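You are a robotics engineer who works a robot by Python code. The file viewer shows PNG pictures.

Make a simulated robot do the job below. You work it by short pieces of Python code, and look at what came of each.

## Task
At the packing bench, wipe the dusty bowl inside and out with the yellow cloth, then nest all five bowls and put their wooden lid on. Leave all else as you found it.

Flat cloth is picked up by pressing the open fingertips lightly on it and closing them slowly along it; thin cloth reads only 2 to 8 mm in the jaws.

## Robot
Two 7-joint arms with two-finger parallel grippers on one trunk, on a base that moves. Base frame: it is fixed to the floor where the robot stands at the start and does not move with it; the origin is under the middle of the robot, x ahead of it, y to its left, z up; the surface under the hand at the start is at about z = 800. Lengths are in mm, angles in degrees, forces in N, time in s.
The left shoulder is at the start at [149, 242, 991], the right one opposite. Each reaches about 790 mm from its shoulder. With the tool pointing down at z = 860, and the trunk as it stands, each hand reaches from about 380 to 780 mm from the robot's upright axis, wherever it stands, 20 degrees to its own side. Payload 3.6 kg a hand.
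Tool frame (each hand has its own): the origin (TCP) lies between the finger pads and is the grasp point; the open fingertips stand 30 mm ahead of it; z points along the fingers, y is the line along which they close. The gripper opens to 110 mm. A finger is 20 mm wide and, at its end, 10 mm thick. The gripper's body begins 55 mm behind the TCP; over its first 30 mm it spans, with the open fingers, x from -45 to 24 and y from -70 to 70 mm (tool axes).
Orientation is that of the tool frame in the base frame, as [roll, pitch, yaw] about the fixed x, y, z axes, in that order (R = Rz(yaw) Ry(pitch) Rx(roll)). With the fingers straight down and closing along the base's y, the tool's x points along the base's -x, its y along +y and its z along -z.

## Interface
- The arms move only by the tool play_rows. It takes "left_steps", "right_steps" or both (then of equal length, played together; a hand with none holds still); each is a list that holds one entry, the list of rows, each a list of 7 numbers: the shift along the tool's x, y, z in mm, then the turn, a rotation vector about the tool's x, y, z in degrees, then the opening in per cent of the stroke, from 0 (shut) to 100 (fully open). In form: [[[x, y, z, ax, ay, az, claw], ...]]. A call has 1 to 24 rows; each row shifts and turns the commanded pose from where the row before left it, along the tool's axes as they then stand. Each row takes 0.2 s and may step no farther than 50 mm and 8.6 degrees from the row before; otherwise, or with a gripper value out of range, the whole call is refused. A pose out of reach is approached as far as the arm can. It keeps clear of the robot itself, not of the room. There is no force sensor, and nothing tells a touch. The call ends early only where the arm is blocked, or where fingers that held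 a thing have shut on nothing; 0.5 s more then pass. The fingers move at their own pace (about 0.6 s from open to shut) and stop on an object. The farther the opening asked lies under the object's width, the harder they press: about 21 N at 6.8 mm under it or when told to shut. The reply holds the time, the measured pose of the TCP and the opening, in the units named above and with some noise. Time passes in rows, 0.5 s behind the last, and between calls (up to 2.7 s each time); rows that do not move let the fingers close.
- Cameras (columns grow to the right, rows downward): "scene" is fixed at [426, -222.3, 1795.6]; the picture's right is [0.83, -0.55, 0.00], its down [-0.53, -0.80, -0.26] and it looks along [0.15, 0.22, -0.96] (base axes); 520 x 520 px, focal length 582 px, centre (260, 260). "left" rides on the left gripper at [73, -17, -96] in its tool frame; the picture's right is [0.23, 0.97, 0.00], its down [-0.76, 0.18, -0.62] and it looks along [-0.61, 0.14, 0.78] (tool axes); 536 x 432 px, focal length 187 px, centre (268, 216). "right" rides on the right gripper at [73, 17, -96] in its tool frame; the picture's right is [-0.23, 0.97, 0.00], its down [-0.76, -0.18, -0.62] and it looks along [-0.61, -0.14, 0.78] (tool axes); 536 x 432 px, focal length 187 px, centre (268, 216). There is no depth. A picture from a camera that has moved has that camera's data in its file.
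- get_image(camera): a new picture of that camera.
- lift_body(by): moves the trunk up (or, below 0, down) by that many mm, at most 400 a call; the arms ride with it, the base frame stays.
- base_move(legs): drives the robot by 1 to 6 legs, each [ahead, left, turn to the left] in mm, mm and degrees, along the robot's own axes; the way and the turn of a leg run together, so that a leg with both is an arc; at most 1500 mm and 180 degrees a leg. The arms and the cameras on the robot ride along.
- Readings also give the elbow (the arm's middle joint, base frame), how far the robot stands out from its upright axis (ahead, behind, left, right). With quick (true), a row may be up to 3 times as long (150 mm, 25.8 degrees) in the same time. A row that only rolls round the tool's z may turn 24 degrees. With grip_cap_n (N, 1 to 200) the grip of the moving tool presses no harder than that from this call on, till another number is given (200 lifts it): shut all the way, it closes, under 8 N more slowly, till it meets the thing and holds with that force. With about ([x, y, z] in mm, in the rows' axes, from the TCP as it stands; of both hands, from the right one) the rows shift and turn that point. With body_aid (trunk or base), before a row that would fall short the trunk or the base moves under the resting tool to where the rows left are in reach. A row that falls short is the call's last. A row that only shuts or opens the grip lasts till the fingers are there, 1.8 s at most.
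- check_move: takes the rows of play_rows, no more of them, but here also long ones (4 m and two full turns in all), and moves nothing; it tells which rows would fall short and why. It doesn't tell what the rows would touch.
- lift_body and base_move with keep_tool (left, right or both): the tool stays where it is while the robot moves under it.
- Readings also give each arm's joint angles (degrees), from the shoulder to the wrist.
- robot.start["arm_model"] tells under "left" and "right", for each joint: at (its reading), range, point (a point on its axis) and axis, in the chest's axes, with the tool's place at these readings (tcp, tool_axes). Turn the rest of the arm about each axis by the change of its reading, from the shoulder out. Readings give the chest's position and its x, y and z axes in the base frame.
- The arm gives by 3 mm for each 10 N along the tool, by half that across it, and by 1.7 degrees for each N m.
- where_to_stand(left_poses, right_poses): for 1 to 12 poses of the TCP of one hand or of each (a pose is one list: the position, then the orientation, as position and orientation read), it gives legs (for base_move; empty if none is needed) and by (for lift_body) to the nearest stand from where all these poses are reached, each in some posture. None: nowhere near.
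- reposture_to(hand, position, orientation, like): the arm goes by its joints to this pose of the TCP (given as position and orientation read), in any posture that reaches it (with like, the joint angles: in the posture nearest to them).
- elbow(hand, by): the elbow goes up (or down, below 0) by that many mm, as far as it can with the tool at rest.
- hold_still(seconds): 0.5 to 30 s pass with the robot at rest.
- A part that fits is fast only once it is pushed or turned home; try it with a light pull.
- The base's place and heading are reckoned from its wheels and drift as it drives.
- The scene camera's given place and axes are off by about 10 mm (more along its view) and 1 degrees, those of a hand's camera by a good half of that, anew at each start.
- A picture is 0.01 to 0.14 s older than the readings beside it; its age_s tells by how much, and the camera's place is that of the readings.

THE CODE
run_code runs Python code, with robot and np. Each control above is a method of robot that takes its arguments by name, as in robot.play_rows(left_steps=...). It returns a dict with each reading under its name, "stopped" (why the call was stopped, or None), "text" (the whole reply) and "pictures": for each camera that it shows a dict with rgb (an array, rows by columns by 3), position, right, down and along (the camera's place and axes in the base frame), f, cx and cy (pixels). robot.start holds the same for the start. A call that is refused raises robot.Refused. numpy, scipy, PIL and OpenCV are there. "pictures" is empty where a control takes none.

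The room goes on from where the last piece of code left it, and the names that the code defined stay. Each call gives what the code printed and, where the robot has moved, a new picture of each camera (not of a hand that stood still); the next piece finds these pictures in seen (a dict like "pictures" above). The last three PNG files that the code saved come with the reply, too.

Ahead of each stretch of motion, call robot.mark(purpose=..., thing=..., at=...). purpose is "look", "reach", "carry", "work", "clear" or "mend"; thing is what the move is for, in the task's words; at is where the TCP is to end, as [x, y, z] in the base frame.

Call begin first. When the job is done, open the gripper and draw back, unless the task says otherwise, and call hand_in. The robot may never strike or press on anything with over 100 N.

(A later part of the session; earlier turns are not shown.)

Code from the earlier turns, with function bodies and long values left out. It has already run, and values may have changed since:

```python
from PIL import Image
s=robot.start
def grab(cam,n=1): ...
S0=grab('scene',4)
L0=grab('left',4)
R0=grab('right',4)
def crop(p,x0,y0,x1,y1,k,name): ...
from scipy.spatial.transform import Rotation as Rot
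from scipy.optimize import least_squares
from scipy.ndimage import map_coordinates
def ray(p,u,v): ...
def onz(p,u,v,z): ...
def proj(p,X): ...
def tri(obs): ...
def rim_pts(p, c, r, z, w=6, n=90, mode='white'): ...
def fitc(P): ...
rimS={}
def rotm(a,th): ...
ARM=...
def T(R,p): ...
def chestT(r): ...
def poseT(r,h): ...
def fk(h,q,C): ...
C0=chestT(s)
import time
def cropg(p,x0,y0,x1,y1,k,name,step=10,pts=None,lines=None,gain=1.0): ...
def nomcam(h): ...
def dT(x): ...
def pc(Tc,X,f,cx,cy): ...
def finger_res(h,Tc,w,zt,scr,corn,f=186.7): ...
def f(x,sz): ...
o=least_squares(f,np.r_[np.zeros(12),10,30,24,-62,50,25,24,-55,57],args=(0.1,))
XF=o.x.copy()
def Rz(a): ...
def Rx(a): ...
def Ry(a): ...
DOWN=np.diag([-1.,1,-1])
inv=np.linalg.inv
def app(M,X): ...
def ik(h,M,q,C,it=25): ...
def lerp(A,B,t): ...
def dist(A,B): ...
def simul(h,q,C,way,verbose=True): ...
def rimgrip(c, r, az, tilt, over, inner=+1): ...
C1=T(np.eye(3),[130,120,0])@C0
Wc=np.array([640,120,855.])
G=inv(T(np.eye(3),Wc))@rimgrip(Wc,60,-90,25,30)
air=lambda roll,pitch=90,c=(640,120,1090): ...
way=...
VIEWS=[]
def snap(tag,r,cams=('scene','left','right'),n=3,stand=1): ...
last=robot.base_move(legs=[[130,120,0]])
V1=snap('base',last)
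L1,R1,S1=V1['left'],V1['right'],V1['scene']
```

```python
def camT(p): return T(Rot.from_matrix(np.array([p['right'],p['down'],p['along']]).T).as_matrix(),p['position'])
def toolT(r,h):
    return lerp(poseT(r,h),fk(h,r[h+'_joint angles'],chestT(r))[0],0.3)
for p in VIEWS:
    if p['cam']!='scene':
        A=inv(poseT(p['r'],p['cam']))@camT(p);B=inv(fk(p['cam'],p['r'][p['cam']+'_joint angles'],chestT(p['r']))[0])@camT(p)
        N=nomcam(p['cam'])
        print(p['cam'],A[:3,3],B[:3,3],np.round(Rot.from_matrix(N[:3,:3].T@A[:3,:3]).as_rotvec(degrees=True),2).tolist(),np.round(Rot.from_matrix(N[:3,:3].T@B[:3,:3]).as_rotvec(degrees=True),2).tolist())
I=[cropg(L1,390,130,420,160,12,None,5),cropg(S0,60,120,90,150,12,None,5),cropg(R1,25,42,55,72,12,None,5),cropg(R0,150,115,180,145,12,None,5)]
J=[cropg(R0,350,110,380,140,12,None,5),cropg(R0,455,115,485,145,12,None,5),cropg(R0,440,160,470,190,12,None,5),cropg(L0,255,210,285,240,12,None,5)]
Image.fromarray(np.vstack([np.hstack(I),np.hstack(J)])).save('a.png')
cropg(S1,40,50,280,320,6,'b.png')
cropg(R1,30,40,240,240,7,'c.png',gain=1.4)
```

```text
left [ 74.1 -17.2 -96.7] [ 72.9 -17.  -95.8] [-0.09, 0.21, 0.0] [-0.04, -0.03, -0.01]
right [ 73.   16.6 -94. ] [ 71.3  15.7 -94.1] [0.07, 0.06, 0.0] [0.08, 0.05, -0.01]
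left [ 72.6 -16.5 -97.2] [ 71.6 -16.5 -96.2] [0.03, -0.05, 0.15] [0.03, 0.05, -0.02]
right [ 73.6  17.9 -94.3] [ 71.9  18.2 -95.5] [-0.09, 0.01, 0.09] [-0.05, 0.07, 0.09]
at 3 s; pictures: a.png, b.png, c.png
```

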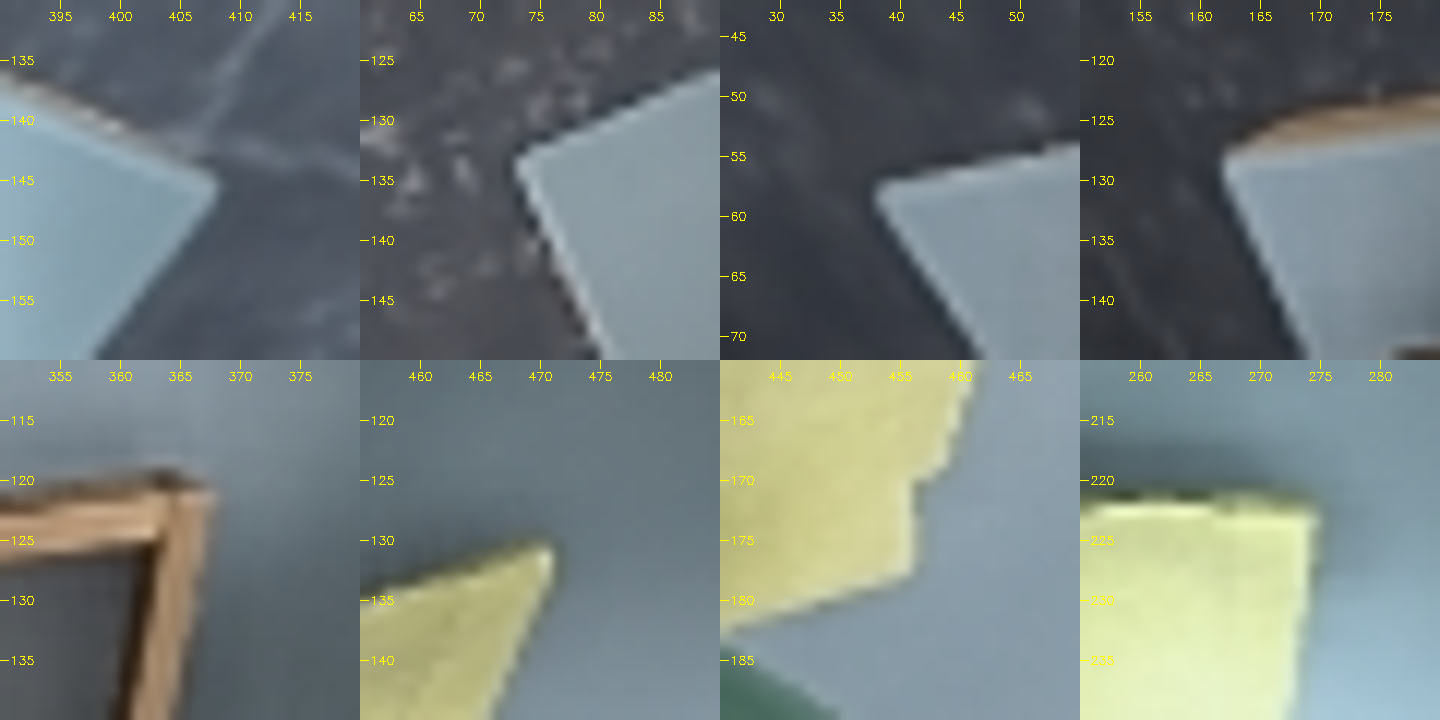

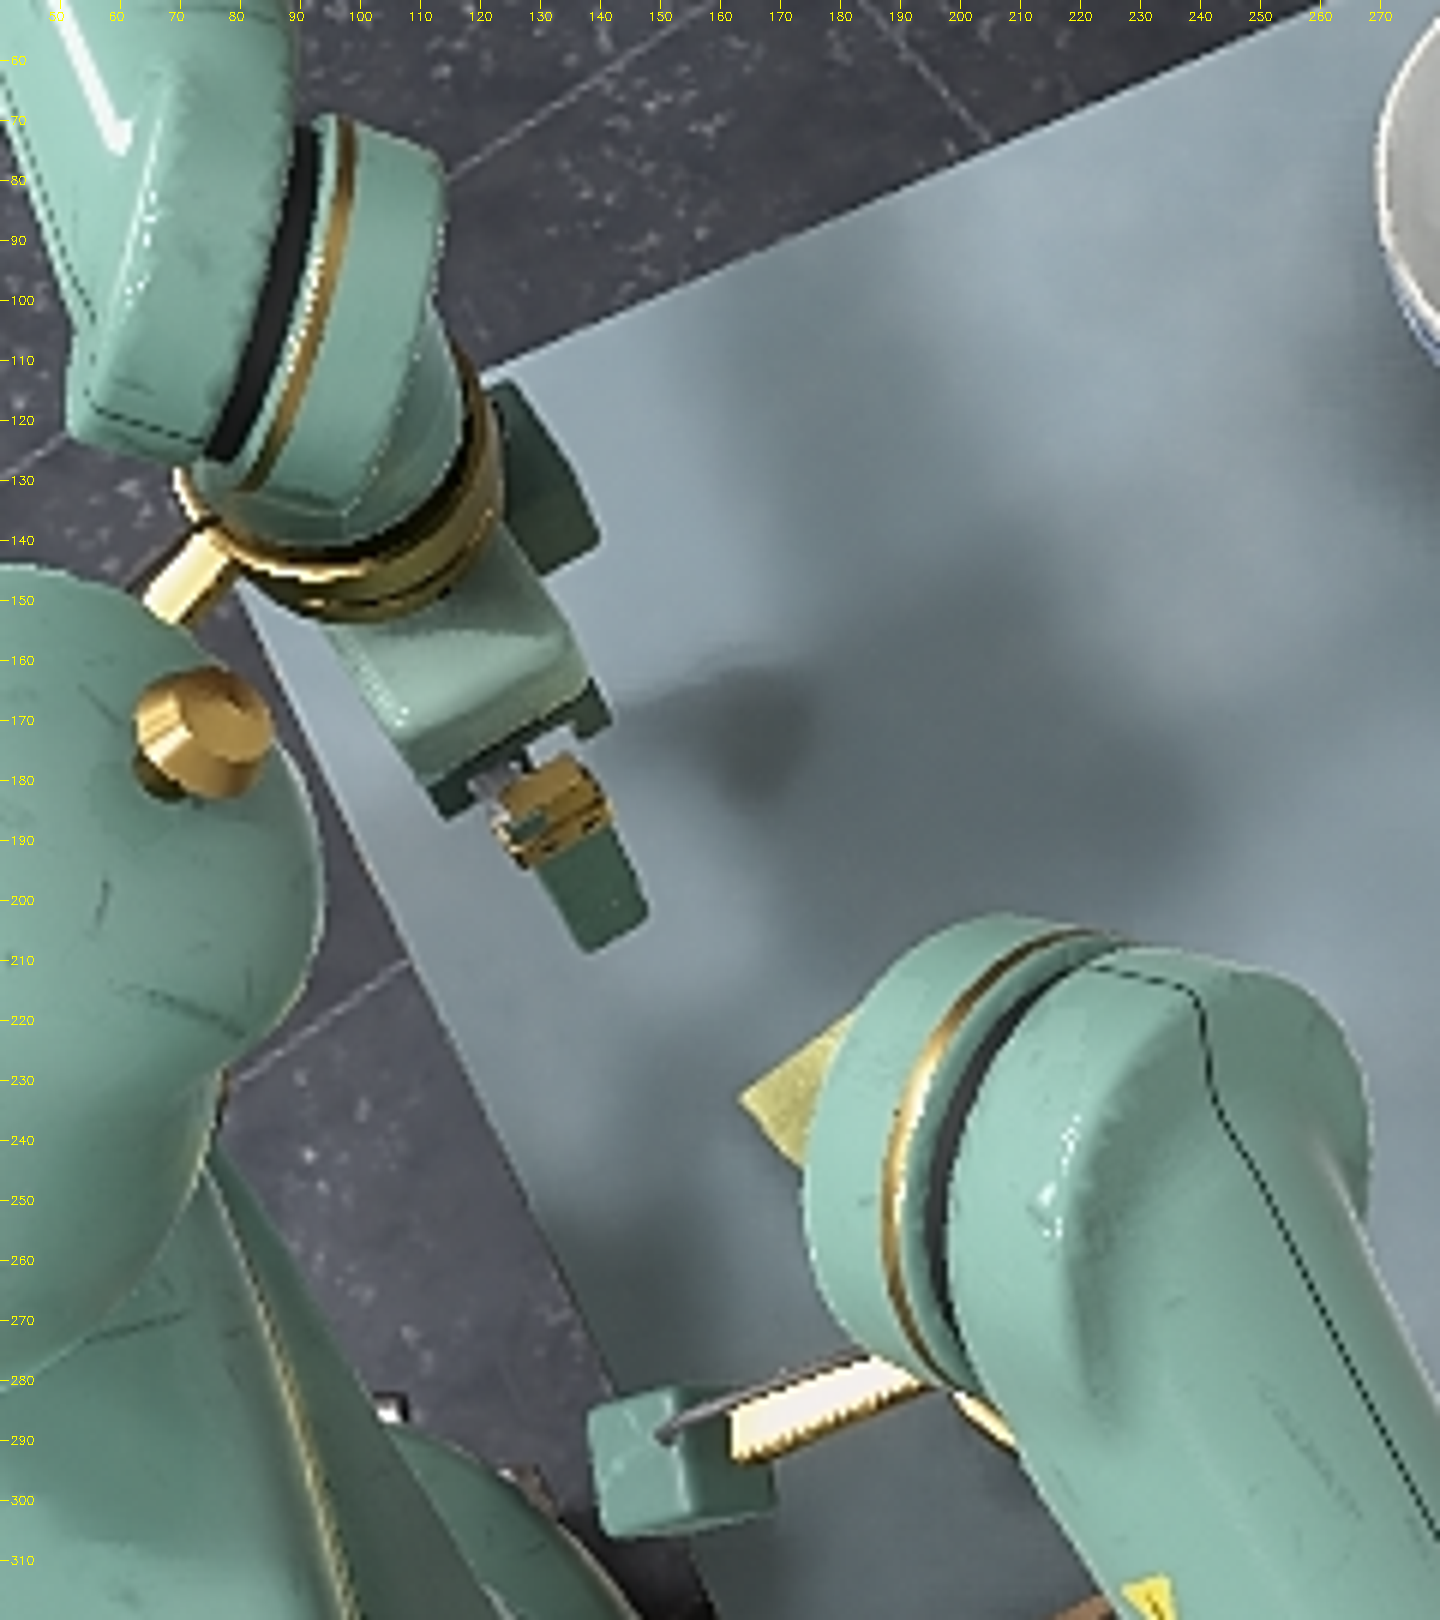

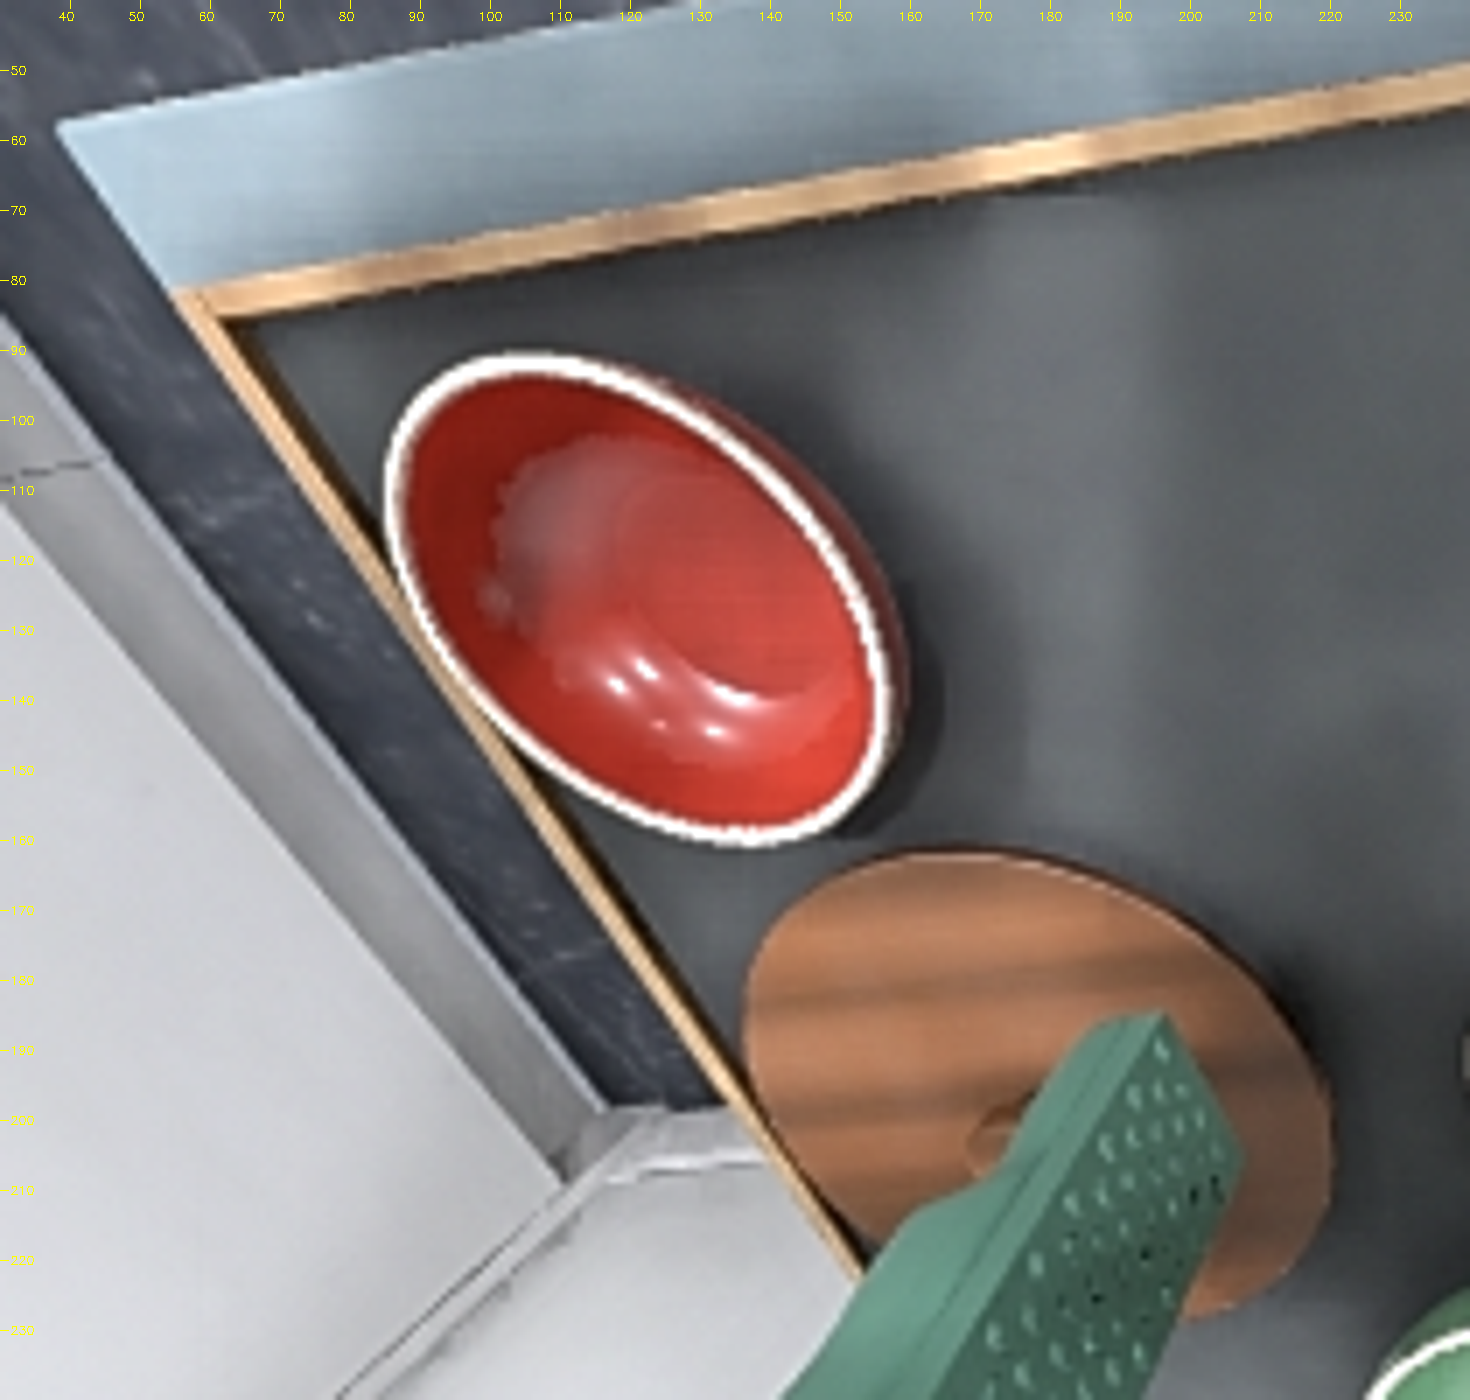

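```python
PAR={'left':XF[:6].copy(),'right':XF[6:12].copy(),'grip':XF[12:].copy(),'scene':np.zeros(6),'stand0':np.zeros(3),'fs':np.ones(3),'k1':np.zeros(3),'zt':np.array([800.])}
CI={'scene':0,'left':1,'right':2}
def key(p): return 'v_'+p['tag']+'_'+p['cam']
def tool0(p):
    if 'tool0' not in p:
        h=p['cam'];p['tool0']=lerp(toolT(p['r'],h),camT(p)@inv(nomcam(h)),0.45)
    return p['tool0']
def toolV(p,P=None):
    P=P or PAR
    M=tool0(p)
    if key(p) in P: M=M@dT(P[key(p)])
    if p['stand']==0: M=T(Rz(P['stand0'][2]),[P['stand0'][0],P['stand0'][1],0])@M
    return M
SC0=camT(S0)
def camV(p,P=None):
    P=P or PAR
    if p['cam']=='scene': return SC0@dT(P['scene'])
    return toolV(p,P)@nomcam(p['cam'])@dT(P[p['cam']])
def prj(p,X,P=None,Tc=None):
    P=P or PAR
    if Tc is None: Tc=camV(p,P)
    n=pc(Tc,X,1,0,0);i=CI[p['cam']]
    n=n*(1+P['k1'][i]*(n**2).sum(-1,keepdims=True))
    return n*p['f']*P['fs'][i]+[p['cx'],p['cy']]
def rayV(p,uv,P=None,Tc=None):
    P=P or PAR
    if Tc is None: Tc=camV(p,P)
    i=CI[p['cam']];n0=(np.asarray(uv,float)-[p['cx'],p['cy']])/(p['f']*P['fs'][i]);n=n0
    for _ in range(4): n=n0/(1+P['k1'][i]*(n**2).sum(-1,keepdims=True))
    d=np.concatenate([n,np.ones(n.shape[:-1]+(1,))],-1)@Tc[:3,:3].T
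    return Tc[:3,3],d/np.linalg.norm(d,axis=-1,keepdims=True)
def onzV(p,uv,z,P=None,Tc=None):
    o,d=rayV(p,uv,P,Tc);return o+d*((z-o[2])/d[...,2])[...,None]
def triV(obs):
    A=np.zeros((3,3));b=np.zeros(3)
    for p,uv in obs:
        o,d=rayV(p,uv);M=np.eye(3)-np.outer(d,d);A+=M;b+=M@o
    return np.linalg.solve(A,b)
PTS={'cA':[(S0,(163,233.2)),(L1,(208.2,130.3)),(R1,(413.9,57.8)),(L0,(275,222.4)),(R0,(471.5,130))],
'cB':[(S0,(206.5,202.4)),(L1,(208.8,195)),(R1,(405.2,126.8)),(R0,(456.3,178))],
'cC':[(S0,(198,205.8)),(L1,(215,185.3)),(R1,(408,115.8)),(R0,(458.8,169.5))],
'cD':[(S0,(216.5,300.2)),(L1,(73,114.8)),(R1,(305,99))],
'cE':[(S0,(260,263.5)),(L1,(106.5,188.5)),(R1,(318.5,157))],
'cF':[(S0,(179.3,249.8)),(L1,(166,128.3)),(R1,(380.5,73))],
'trO':[(S0,(186.2,334.3)),(L1,(10.3,18.3)),(R1,(282,42.2)),(R0,(367.8,121.2))],
'trI':[(S0,(191,336.3)),(L1,(5,23)),(R1,(277.5,49)),(R0,(363.3,125))],
'tabL':[(S0,(72.9,133.3)),(L0,(417.8,228)),(L1,(408.5,145.2))],
'tabR':[(R0,(161.5,127.8)),(R1,(37.5,57.4))]}
ONTAB=['tabL','tabR']
for k,ob in PTS.items(): PAR['p_'+k]=triV(ob)
HANDPTS=[(S1,L1,(9.7,-64,28),(138.2,209)),(S1,L1,(-9.7,-64,28),(148.6,202.5))]
CIRC={k:[(S0,rimS[k][::3])] for k in rimS}
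for k,v in dict(white=[835,210,877,83],blue=[800,6,855,60],green=[743,-174,864,72],yellow=[609,-127,840,37],red=[440,-300,850,49]).items(): PAR['c_'+k]=np.array(v,float)
CIRC['red']+=[(R0,np.array([(199.5,180),(222,158.3),(252,185),(231,205)])),(R1,np.array([(86.3,110),(105,92),(156,140),(136,159.5)]))]
CIRC['yellow']+=[(R0,np.array([(307.7,230),(326,216.3),(339.6,226),(322,239.6)])),(R1,np.array([(240.8,192),(258,176.8),(277.4,192.5),(259,208.3)])),(L1,np.array([(3,179.5),(25,191),(42,212),(30,220.5)]))]
CIRC['green']+=[(R1,np.array([(224,247),(254,228.5),(286,248)]))]
CIRC['blue']+=[(R1,np.array([(310,246),(337,232.5),(356.5,239)]))]
EXTRA=[]
def resid(P,verbose=False):
    r=[];cams={}
    def cv(p):
        k=key(p)
        if k not in cams: cams[k]=camV(p,P)
        return cams[k]
    g=P['grip']
    for h in ('left','right'):
        r.append(finger_res(h,nomcam(h)@dT(P[h]),g[0],g[1],g[2:6],g[6:9],186.7*P['fs'][CI[h]]));r.append(P[h]/[5,5,10,.55,.55,.55])
    r.append([(g[0]-10)/1,(g[1]-30)/1]);r.append(P['scene']/[10,10,25,1,1,1]);r.append(P['stand0']/[3,3,.3]);r.append((P['fs']-1)/FS);r.append(P['k1']/KS);r.append((P['zt']-800)/5)
    for k in P:
        if k.startswith('v_'): r.append(P[k]/[.6,.6,.6,.08,.08,.08])
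    for k,ob in PTS.items():
        e=np.array([prj(p,P['p_'+k],P,cv(p))-uv for p,uv in ob]);r.append(e.ravel()/(1.5 if k in('cD','cE','cF') else 0.5))
        if verbose: print(k,P['p_'+k],e.round(1).tolist())
    for k in ONTAB: r.append([(P['p_'+k][2]-P['zt'][0])/0.2])
    for p,ph,X,uv in HANDPTS:
        e=prj(p,app(toolV(ph,P),X),P,cv(p))-uv;r.append(e/1.0)
        if verbose: print('hand',e)
    for k,ob in CIRC.items():
        c=P['c_'+k];ee=[]
        for p,uv in ob:
            X=onzV(p,uv,c[2],P,cv(p));d=X[:,:2]-c[:2];X[:,:2]=c[:2]+d/np.linalg.norm(d,axis=1)[:,None]*c[3]
            t=np.c_[-d[:,1],d[:,0],0*d[:,0]]*1e-3
            a=prj(p,X,P,cv(p));tt=prj(p,X+t,P,cv(p))-a;tt/=np.linalg.norm(tt,axis=1)[:,None]
            e=(uv-a)[:,0]*tt[:,1]-(uv-a)[:,1]*tt[:,0];r.append(e/0.3*min(1,np.sqrt(10/len(e))));ee.append(round(float(np.sqrt((e**2).mean())),2))
        if verbose: print(k,c,ee)
    r.append([(P['c_white'][2]-P['zt'][0]-77)/8,(P['c_blue'][2]-P['zt'][0]-55)/8])
    for fn in EXTRA: r.append(fn(P))
    return np.concatenate([np.ravel(a) for a in r])
FS=0.01;KS=0.005
def solve(verbose=True):
    for ob in list(PTS.values())+list(CIRC.values()):
        for p,_ in ob:
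            if p['cam']!='scene' and key(p) not in PAR: PAR[key(p)]=np.zeros(6)
    ks=list(PAR);ix=np.cumsum([0]+[len(PAR[k]) for k in ks])
    un=lambda x:{k:x[ix[i]:ix[i+1]].copy() for i,k in enumerate(ks)}
    o=least_squares(lambda x:resid(un(x)),np.concatenate([PAR[k] for k in ks]),loss='soft_l1',f_scale=2,x_scale='jac',max_nfev=25)
    PAR.update(un(o.x));sd=un(np.sqrt(np.diag(np.linalg.pinv(o.jac.T@o.jac))))
    if verbose:
        resid(PAR,True);print('cost',o.cost)
        for k in ('left','right','scene','stand0','fs','k1','zt','grip'): print(k,np.round(PAR[k],3).tolist(),np.round(sd[k],3).tolist())
    return sd
t0=time.time();sd=solve(False)
def rimV(p,c,w=3.0,n=72,minc=35):
    g=p['rgb'].astype(float).min(2);out=[]
    for a in np.linspace(0,2*np.pi,n,endpoint=False):
        X=lambda a:np.array([c[0]+c[3]*np.cos(a),c[1]+c[3]*np.sin(a),c[2]])
        u=prj(p,X(a));t=prj(p,X(a+.01))-u;t/=np.linalg.norm(t);nn=np.array([t[1],-t[0]])
        uv=u+np.linspace(-w,w,41)[:,None]*nn
        if uv.min()<1 or uv[:,0].max()>g.shape[1]-1 or uv[:,1].max()>g.shape[0]-1: continue
        val=map_coordinates(g,[uv[:,1]-0.5,uv[:,0]-0.5],order=1);b=max(val[:3].mean(),val[-3:].mean())
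        if val.max()-b<minc or val.max()<165: continue
        wt=np.clip(val-(val.max()-0.6*(val.max()-b)),0,None)
        out.append((uv*wt[:,None]).sum(0)/wt.sum())
    return np.array(out)
for k in ('red','yellow','green','blue'):
    CIRC[k]=[(p,rimV(p,PAR['c_'+k],3.5)) for p,_ in CIRC[k]];print(k,[len(u) for _,u in CIRC[k]])
sd=solve();print(time.time()-t0,{k:sd[k].round(1).tolist() for k in sd if k.startswith('c_')})
```

```text
red [53, 43, 63]
yellow [72, 68, 49, 42]
green [72, 40]
blue [72, 24]
cA [473.2 143.3 805.8] [[-0.1, -0.3], [-0.0, 0.2], [-0.2, -0.4], [0.0, 0.1], [-0.1, 0.1]]
cB [567.2 148.5 810.2] [[-0.5, 0.2], [0.1, 0.2], [0.0, 0.1], [-0.2, 0.2]]
cC [553.2 154.9 801.1] [[0.0, -0.1], [-0.1, 0.0], [0.0, 0.0], [-0.0, -0.2]]
cD [488.8 -12.  809.5] [[0.2, -0.8], [0.0, -1.4], [0.3, 1.3]]
cE [585.6   0.7 813.9] [[-0.2, -0.6], [-0.1, -0.8], [-0.1, 0.7]]
cF [479.7  96.1 815.5] [[-0.2, 0.9], [0.1, 0.4], [0.3, 0.1]]
trO [414.4 -35.1 811.7] [[0.3, -0.1], [-0.0, -0.1], [0.0, 0.1], [0.1, -0.3]]
trI [419.2 -42.2 811.3] [[0.2, -0.1], [-0.0, 0.1], [0.1, -0.4], [-0.2, 0.0]]
tabL [433.2 408.9 797.6] [[0.1, 0.1], [-0.1, -0.1], [0.2, 0.1]]
tabR [ 345.2 -383.5  797.6] [[0.0, 0.1], [-0.0, -0.0]]
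hand [-0.8 -0.6]
hand [-0.4 -0.5]
white [848.7 216.  874.6  83.6] [0.14]
blue [816.2  13.1 847.5  60.6] [0.08, 0.1]
green [ 756.4 -168.   864.3   72.6] [0.09, 0.1]
yellow [ 623.3 -123.3  834.5   36.6] [0.11, 0.14, 0.08, 0.12]
red [ 455.2 -296.3  844.7   48.6] [0.1, 0.11, 0.09]
cost 23.697388288065902
left [5.552, 2.01, 10.1, 0.394, -0.23, 0.264] [0.272, 0.729, 0.95, 0.171, 0.125, 0.089]
right [-3.389, 4.889, 14.29, -0.566, -0.511, 0.271] [0.282, 0.71, 0.92, 0.155, 0.119, 0.08]
scene [6.896, -1.282, 6.287, 0.508, 0.18, -0.252] [3.691, 4.062, 8.747, 0.236, 0.223, 0.119]
stand0 [0.037, 0.189, 0.096] [0.984, 1.305, 0.107]
fs [1.002, 0.997, 0.998] [0.009, 0.005, 0.004]
k1 [0.001, -0.001, -0.001] [0.005, 0.002, 0.002]
zt [797.637] [2.334]
grip [9.642, 29.505, 22.931, -62.864, 45.067, 24.743, 21.622, -53.801, 55.122] [0.135, 0.974, 0.643, 1.121, 0.647, 0.368, 1.092, 1.358, 1.296]
11.696486234664917 {'c_white': [4.4, 4.2, 8.3, 0.9], 'c_blue': [2.1, 0.9, 2.2, 0.4], 'c_green': [1.8, 1.2, 1.9, 0.4], 'c_yellow': [1.3, 0.9, 1.8, 0.2], 'c_red': [1.1, 1.5, 1.8, 0.3]}
at 3 s; pictures: none, as the robot has not moved
```

```python
CMD={'left':toolV(L1),'right':toolV(R1)};CLAW={'left':100.,'right':100.}
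for h in CMD: CMD[h][:3,:3]=Rz(0.1)@DOWN
def rows_of(A,path):
    rows=[]
    for B,c in path:
        D=inv(A)@B;rows.append([float(v) for v in np.r_[D[:3,3],Rot.from_matrix(D[:3,:3]).as_rotvec(degrees=True),c]]);A=B
    return rows
def err(h,r=None):
    M=toolT(r or last,h);return M[:3,3]-CMD[h][:3,3],Rot.from_matrix(M[:3,:3]@CMD[h][:3,:3].T).as_rotvec(degrees=True)
def report():
    for h in CMD:
        print(h,np.array(last[h+'_position']),'open',last[h+'_opening'],'err',*err(h),'q',np.round(last[h+'_joint angles']),'elb',np.round(last[h+'_elbow']))
    print('t',last['t'],'chest',last['chest position'],'stopped',last['stopped'])
def pad(paths):
    paths={h:list(p) for h,p in paths.items() if p}
    n=max(len(p) for p in paths.values())
    return {h:p+[p[-1]]*(n-len(p)) for h,p in paths.items()},n
def play(left=None,right=None,quiet=False,**kw):
    global last
    paths,n=pad({'left':left,'right':right})
    m=int(np.ceil(n/np.ceil(n/24)))
    for i in range(0,n,m):
        a={h+'_steps':[rows_of(CMD[h],p[i:i+m])] for h,p in paths.items()}
        last=robot.play_rows(**a,**kw)
        for h,p in paths.items(): CMD[h],CLAW[h]=p[i:i+m][-1][0].copy(),p[i:i+m][-1][1]
        if last['stopped'] or any(np.linalg.norm(err(h)[0])>9 for h in paths):
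            print('STOPPED in chunk',i,last['text']);report();return False
    if not quiet: report()
    return True
def check(left=None,right=None):
    paths,n=pad({'left':left,'right':right})
    idx=sorted(set(np.linspace(0,n-1,min(n,24)).round().astype(int)))
    print(robot.check_move(**{h+'_steps':[rows_of(CMD[h],[p[i] for i in idx])] for h,p in paths.items()})['text'])
def curve(way,blend=0.4,k=40):
    # dense pose list through the way points, corners rounded
    out=[way[0]];cur=way[0]
    for i in range(1,len(way)):
        if i==len(way)-1 or blend==0:
            out+=[lerp(cur,way[i],t) for t in np.linspace(0,1,k)[1:]];cur=way[i]
        else:
            a=lerp(way[i],way[i-1],blend);b=lerp(way[i],way[i+1],blend)
            out+=[lerp(cur,a,t) for t in np.linspace(0,1,k)[1:]]
            out+=[lerp(lerp(a,way[i],t),lerp(way[i],b,t),t) for t in np.linspace(0,1,k)[1:]];cur=b
    return out
def timed(dense,v=35,w=7.5,n=None,ramp=2.0):
    c=np.r_[0,np.cumsum([max(d/v,a/w,1e-9) for d,a in (dist(dense[i],dense[i+1]) for i in range(len(dense)-1))])]
    n=max(n or 0,int(np.ceil(c[-1]+ramp*0.9)))
    sp=np.minimum(1,np.minimum(np.arange(n)+1,n-np.arange(n))/(ramp+1))
    while c[-1]*sp.max()/sp.sum()>1.08:
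        n+=1;sp=np.minimum(1,np.minimum(np.arange(n)+1,n-np.arange(n))/(ramp+1))
    u=np.interp(np.cumsum(sp)/sp.sum()*c[-1],c,np.arange(len(dense)))
    return [lerp(dense[min(int(x),len(dense)-2)],dense[min(int(x),len(dense)-2)+1],x-min(int(x),len(dense)-2)) for x in u]
def path(h,way,claw=None,v=35,w=7.5,n=None,blend=0.4,start=None,c0=None):
    P=timed(curve([CMD[h] if start is None else start]+list(way),blend),v,w,n)
    c=CLAW[h] if claw is None else claw
    return [(M,c) for M in P]
def sim(h,p,q=None,every=3):
    q=last[h+'_joint angles'] if q is None else q;C=chestT(last);w=0;Q=[]
    for i,(M,c) in enumerate(p):
        q,e1,e2,el=ik(h,M,q,C,12);w=max(w,e1,e2);Q.append(np.r_[q,el])
    Q=np.array(Q);print(h,'n',len(p),'worst',round(w,1),'min',Q.min(0).round(),'max',Q.max(0).round());return q
cb=PAR['c_blue']
gB=rimgrip(cb[:3],cb[3],-145,22,30)
preB=gB@T(np.eye(3),[0,0,-95])
RC=Rz(7.7)@DOWN
pr=path('right',[preB],claw=40)
pl=path('left',[T(RC,[529,56,895])],claw=55,n=len(pr))
check(pl,pr);sim('left',pl);sim('right',pr)
print([round(np.linalg.norm(app(a,[0,0,-190])-app(b,[0,0,-150]))) for (a,_),(b,_) in zip(pl,pr)])
```

```text
every row is in reach
left n 10 worst 0.0 min [ 137.    2.  -95.  106.  143. -100.  131.  495.  341. 1126.] max [ 151.   30.  -89.  133.  160.  -95.  138.  559.  494. 1172.]
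right n 10 worst 0.0 min [ 126.   43.  -87.  103. -115.   96. -146.  460. -337. 1054.] max [ 148.   48.  -76.  121.  -98.  139.  -93.  516. -315. 1136.]
[284, 274, 260, 247, 236, 226, 218, 212, 209, 208]
at 3 s; pictures: scene
```

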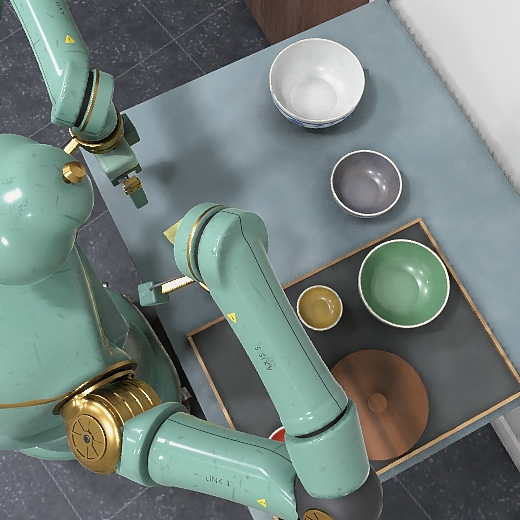

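```python
def boxes(h,g):
    sg=-1 if h=='left' else 1;a=g/2
    B={'f+':([-10,a,8],[10,a+10,30]),'f-':([-10,-a-10,8],[10,-a,30]),'F+':([-11,a,-55],[11,a+16,8]),'F-':([-11,-a-16,-55],[11,-a,8]),
       'body':([-24,-56,-112],[24,56,-53]),'motor':([-46,-30,-105],[-20,30,-55]),'wrist':([-38,-38,-165],[38,38,-110]),
       'cam':([56,min(sg*-2,sg*42),-145],[112,max(sg*-2,sg*42),-80]),'brk':([30,min(0,sg*28),-160],[85,max(0,sg*28),-112])}
    return {k:(np.array(l,float),np.array(u,float)) for k,(l,u) in B.items()}
_pc={}
def hpts(h,g):
    k=(h,round(g))
    if k not in _pc:
        P=[];N=[]
        for nm,(l,u) in boxes(h,g).items():
            ax=[np.linspace(l[i],u[i],max(2,int((u[i]-l[i])/9)+1)) for i in range(3)]
            G=np.stack(np.meshgrid(*ax,indexing='ij'),-1).reshape(-1,3)
            G=G[((G==l)|(G==u)).sum(1)>=1];P.append(G);N+=[nm]*len(G)
        _pc[k]=(np.vstack(P),np.array(N))
    return _pc[k]
def hsdf(h,g,M,X):
    X=app(inv(M),X);best=(1e9,None,None)
    for nm,(l,u) in boxes(h,g).items():
        d=np.maximum(l-X,X-u);sd=np.linalg.norm(np.maximum(d,0),axis=1)+np.minimum(d.max(1),0);i=sd.argmin()
        if sd[i]<best[0]: best=(sd[i],nm,i)
    sd=np.linalg.norm(X-[0,0,-190],axis=1)-62;i=sd.argmin()
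    if sd[i]<best[0]: best=(sd[i],'ball',i)
    return best
def clear2(ML,MR,gl=8,gr=8):
    P,N=hpts('left',gl);a=hsdf('right',gr,MR,app(ML,P));Q,O=hpts('right',gr);b=hsdf('left',gl,ML,app(MR,Q))
    c=np.linalg.norm(app(ML,[0,0,-190])-app(MR,[0,0,-190]))-124
    return min([(round(a[0],1),str(N[a[2]]),a[1]),(round(b[0],1),b[1],str(O[b[2]])),(round(c,1),'ball','ball')])
cl=[clear2(a,b,110,110) for (a,_),(b,_) in zip(pl,pr)];print(min(cl))
if min(cl)[0]>25:
    robot.mark(purpose='reach',thing='the yellow cloth (left hand) and the dusty bowl (right hand)',at=[529,56,895])
    play(pl,pr)
    V2=snap('pre',last);L2,R2,S2=V2['left'],V2['right'],V2['scene']
    cropg(L2,100,60,440,290,4.5,'a.png');cropg(R2,130,40,480,290,4.5,'b.png')
```

```text
(np.float64(38.3), 'ball', 'cam')
left [527.9  55.5 894.3] open 60.0 err [-1.3 -0.8 -0.3] [-0.2  0.2 -0.3] q [142.   1. -99. 106. 144. -89. 133.] elb [ 547.  342. 1147.]
right [737.  -40.7 936.8] open 43.6 err [-0.6  0.9  1.2] [-0.1  0.2 -0.4] q [ 116.   42.  -74.  103. -126.  108.  -98.] elb [ 527. -307. 1020.]
t 5.9 chest [259.0, 118.6, 998.1] stopped None
at 6 s; pictures: scene, right, left, a.png, b.png
```

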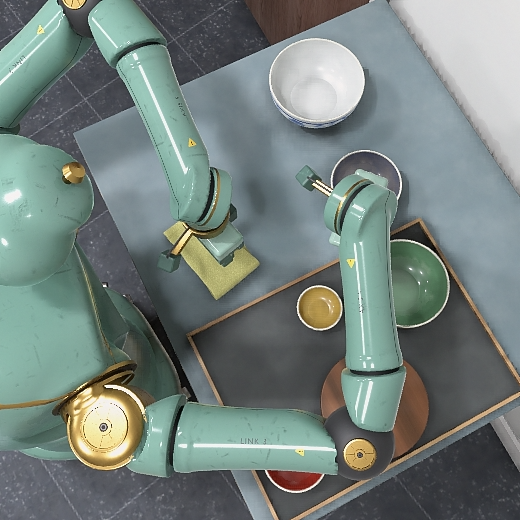

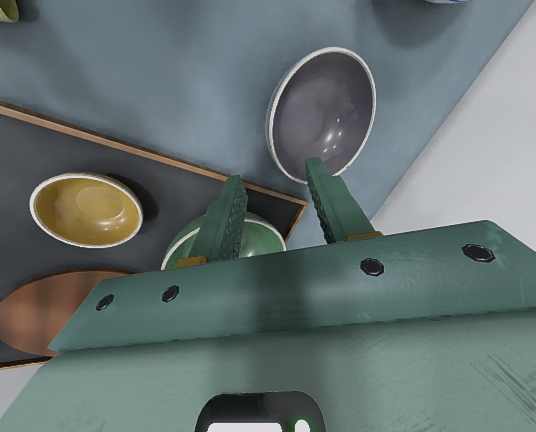

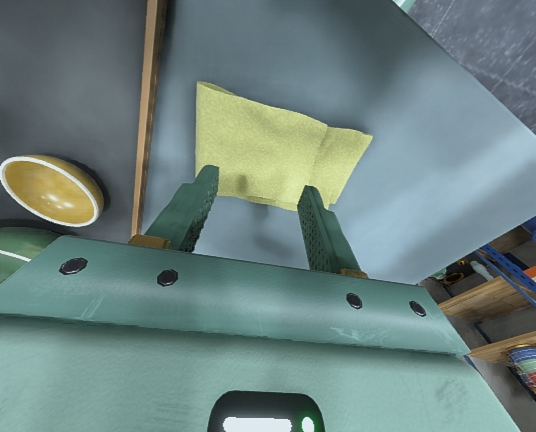

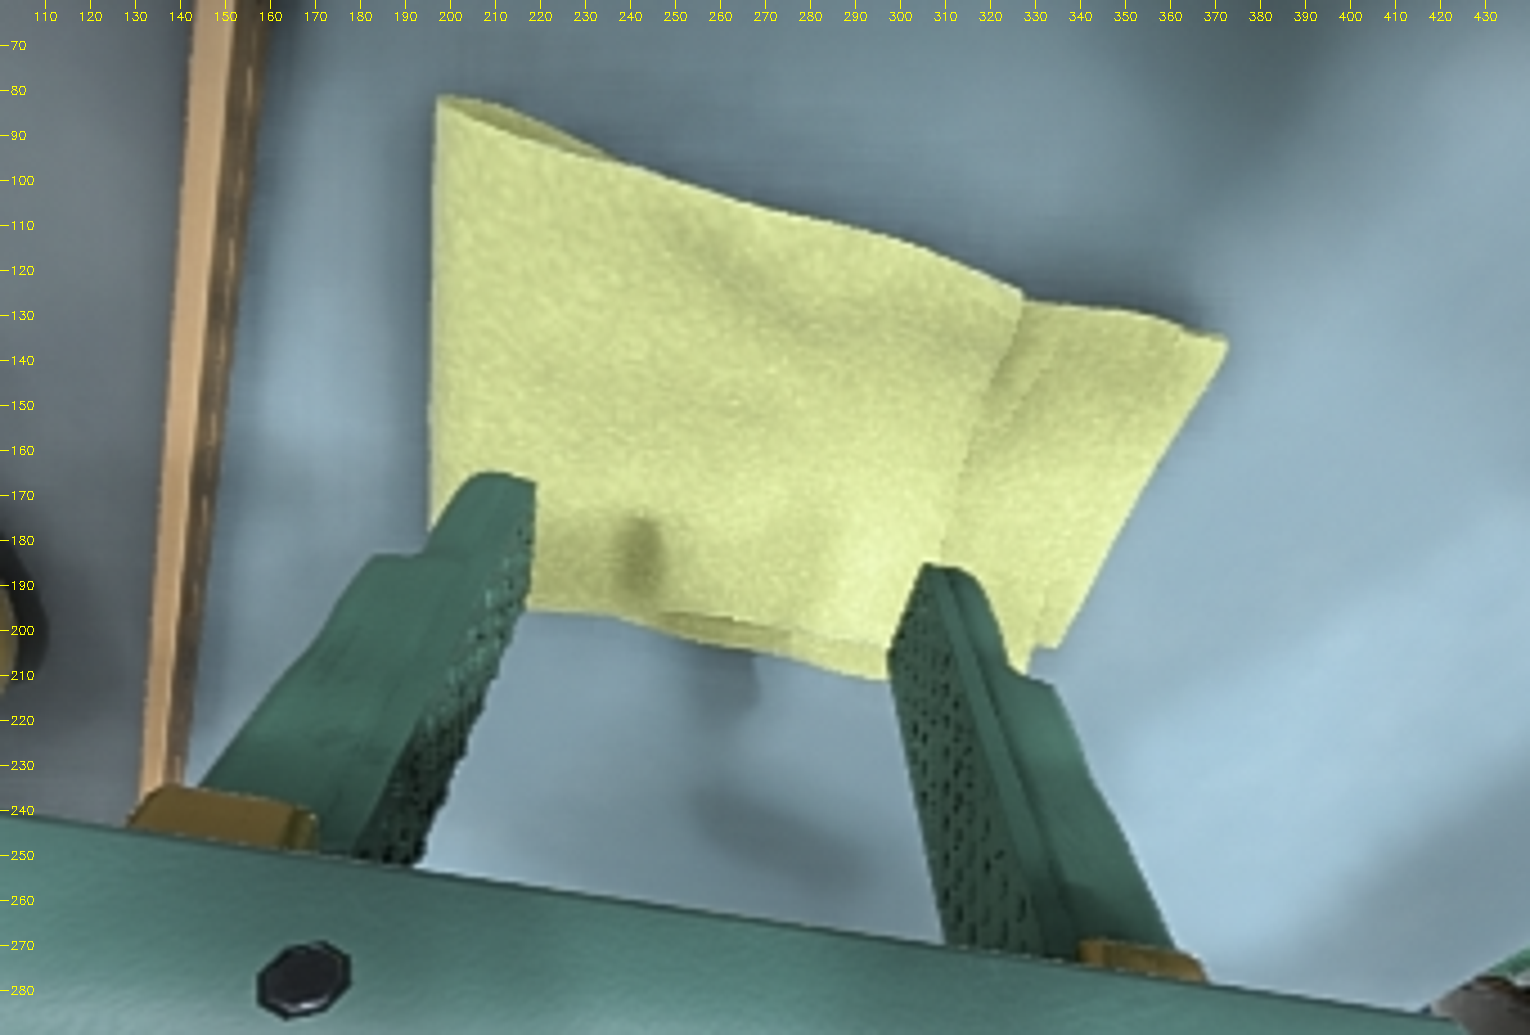

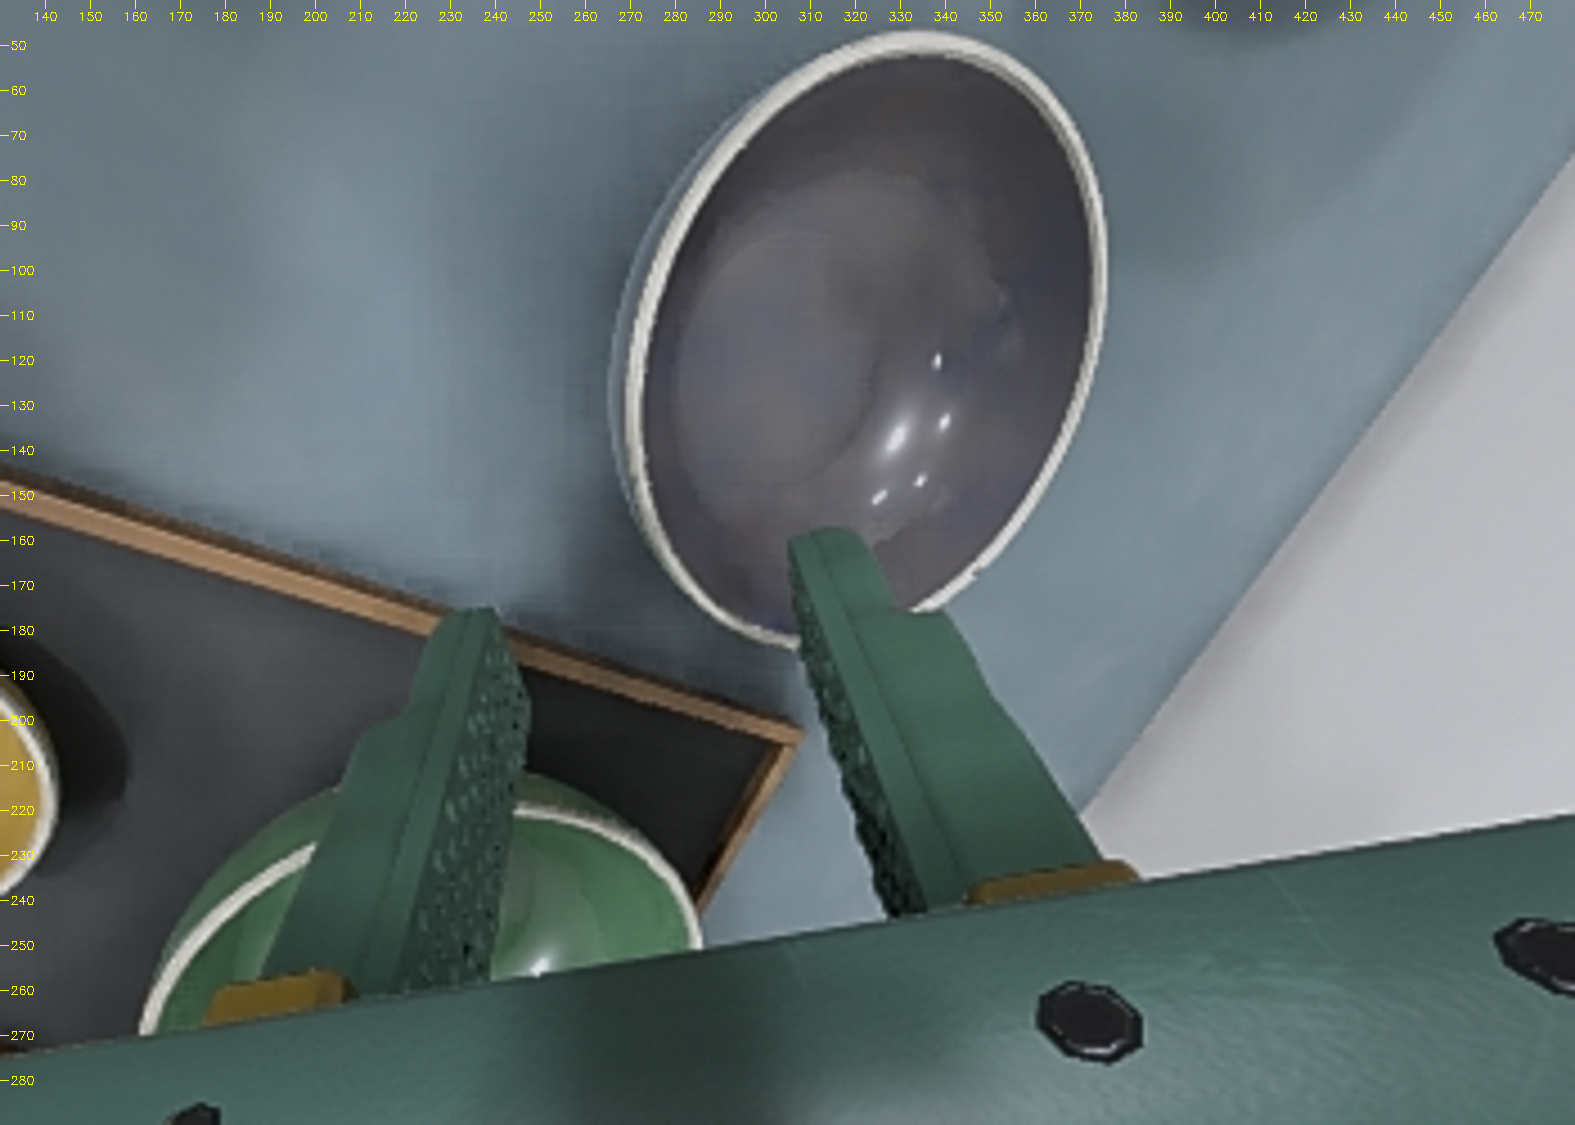

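```python
PTS['cA'].append((L2,(373.2,135.7)));PTS['cC'].append((L2,(334.8,204)));PTS['cD'].append((L2,(197,81)));PTS['cF'].append((L2,(327.3,124.5)))
def rimV(p,c,w=3.0,n=72,minc=35,minv=140,M=None):
    g=p['rgb'].astype(float).min(2);out=[];Tc=camV(p);M=np.eye(4) if M is None else M
    for a in np.linspace(0,2*np.pi,n,endpoint=False):
        X=lambda a:app(M,[c[0]+c[3]*np.cos(a),c[1]+c[3]*np.sin(a),c[2]])
        if (X(a)-Tc[:3,3])@Tc[:3,2]<5: continue
        u=prj(p,X(a),Tc=Tc);t=prj(p,X(a+.01),Tc=Tc)-u;t/=np.linalg.norm(t);nn=np.array([t[1],-t[0]])
        uv=u+np.linspace(-w,w,41)[:,None]*nn
        if uv.min()<1 or uv[:,0].max()>g.shape[1]-1 or uv[:,1].max()>g.shape[0]-1: continue
        val=map_coordinates(g,[uv[:,1]-0.5,uv[:,0]-0.5],order=1);b=max(val[:3].mean(),val[-3:].mean())
        if val.max()-b<minc or val.max()<minv: continue
        wt=np.clip(val-(val.max()-0.6*(val.max()-b)),0,0.3*(val.max()-b))
        out.append((uv*wt[:,None]).sum(0)/wt.sum())
    return np.array(out)
CIRC['blue'].append((R2,rimV(R2,PAR['c_blue'],7)))
CIRC['yellow']+=[(R2,rimV(R2,PAR['c_yellow'],7)),(L2,rimV(L2,PAR['c_yellow'],7))]
CIRC['green']+=[(R2,rimV(R2,PAR['c_green'],6))]
print([[len(u) for _,u in CIRC[k]] for k in CIRC])
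a=np.linspace(0,2*np.pi,8,endpoint=False)
CIRC['bfloor']=[(S0,np.array([(315+360/12,135+680/12),(315+774/12,135+690/12),(315+570/12,135+492/12),(315+715/12,135+548/12)])),(R2,np.array([(324.3,115),(305,91.3),(301,147.5),(319,136),(288,101)]))]
PAR['c_bfloor']=np.array([816,13,805,31.])
sd=solve()
def enh(I,lo=1,hi=99):
    I=I.astype(float);a,b=np.percentile(I,[lo,hi]);return np.clip((I-a)/(b-a)*255,0,255).astype(np.uint8)
Image.fromarray(np.hstack([enh(cropg(R2,255,40,385,195,7,None)),])).save('a.png')
Image.fromarray(enh(cropg(R1,298,215,370,255,20,None,5))).save('b.png')
Image.fromarray(enh(cropg(L2,0,145,125,295,9,None,5))).save('c.png')
```

```text
[[30], [72, 24, 65], [72, 40, 23], [72, 68, 49, 42, 72, 62], [53, 43, 63]]
cA [473.6 143.1 805.2] [[0.0, -0.3], [0.0, 0.4], [-0.3, -0.2], [0.0, 0.0], [-0.1, 0.2], [0.2, -0.3]]
cB [567.4 148.3 809.6] [[-0.5, 0.2], [0.1, 0.2], [-0.0, 0.1], [-0.2, 0.2]]
cC [553.4 154.7 800.6] [[-0.0, -0.1], [-0.1, 0.0], [0.1, -0.0], [0.1, -0.2], [-0.2, -0.0]]
cD [488.3 -12.4 809. ] [[0.0, -0.6], [-0.0, -1.8], [0.2, 1.0], [-0.1, 0.4]]
cE [585.7   0.2 813.5] [[-0.2, -0.6], [-0.1, -0.8], [-0.1, 0.7]]
cF [479.6  95.7 814.8] [[-0.2, 1.1], [0.1, 0.2], [0.1, -0.1], [0.1, 0.3]]
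trO [414.1 -35.4 811.4] [[0.3, -0.1], [-0.0, -0.0], [-0.0, 0.0], [0.1, -0.3]]
trI [418.9 -42.5 811. ] [[0.2, -0.1], [-0.0, 0.2], [0.0, -0.4], [-0.2, -0.0]]
tabL [433.4 408.9 797.5] [[-0.1, 0.1], [-0.1, -0.1], [0.1, 0.1]]
tabR [ 344.4 -384.2  797.5] [[0.0, 0.1], [-0.0, -0.0]]
hand [-0.8 -0.5]
hand [-0.4 -0.4]
white [849.3 215.2 874.5  83.6] [0.14]
blue [816.8  12.5 847.1  60.7] [0.12, 0.11, 0.22]
green [ 756.4 -168.9  864.2   72.7] [0.1, 0.1, 0.11]
yellow [ 623.2 -124.   834.1   36.7] [0.11, 0.14, 0.08, 0.12, 0.12, 0.1]
red [ 454.7 -297.   844.6   48.7] [0.1, 0.11, 0.09]
bfloor [821.1  13.4 793.5  31.8] [0.37, 0.4]
cost 37.529527550742294
left [5.52, 1.977, 10.194, 0.384, -0.225, 0.26] [0.249, 0.676, 0.847, 0.133, 0.111, 0.076]
right [-3.25, 4.876, 14.398, -0.555, -0.587, 0.275] [0.241, 0.657, 0.836, 0.108, 0.093, 0.073]
scene [6.219, -2.787, 7.354, 0.397, 0.238, -0.172] [3.272, 3.448, 8.349, 0.197, 0.19, 0.093]
stand0 [-0.148, 0.204, 0.057] [0.892, 1.161, 0.102]
fs [0.999, 0.996, 0.997] [0.008, 0.004, 0.003]
k1 [0.001, -0.001, -0.001] [0.005, 0.002, 0.001]
zt [797.547] [2.058]
grip [9.638, 29.537, 22.799, -62.737, 45.175, 24.812, 21.611, -53.753, 55.108] [0.135, 0.92, 0.605, 1.057, 0.61, 0.346, 1.074, 1.305, 1.277]
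at 6 s; pictures: a.png, b.png, c.png
```

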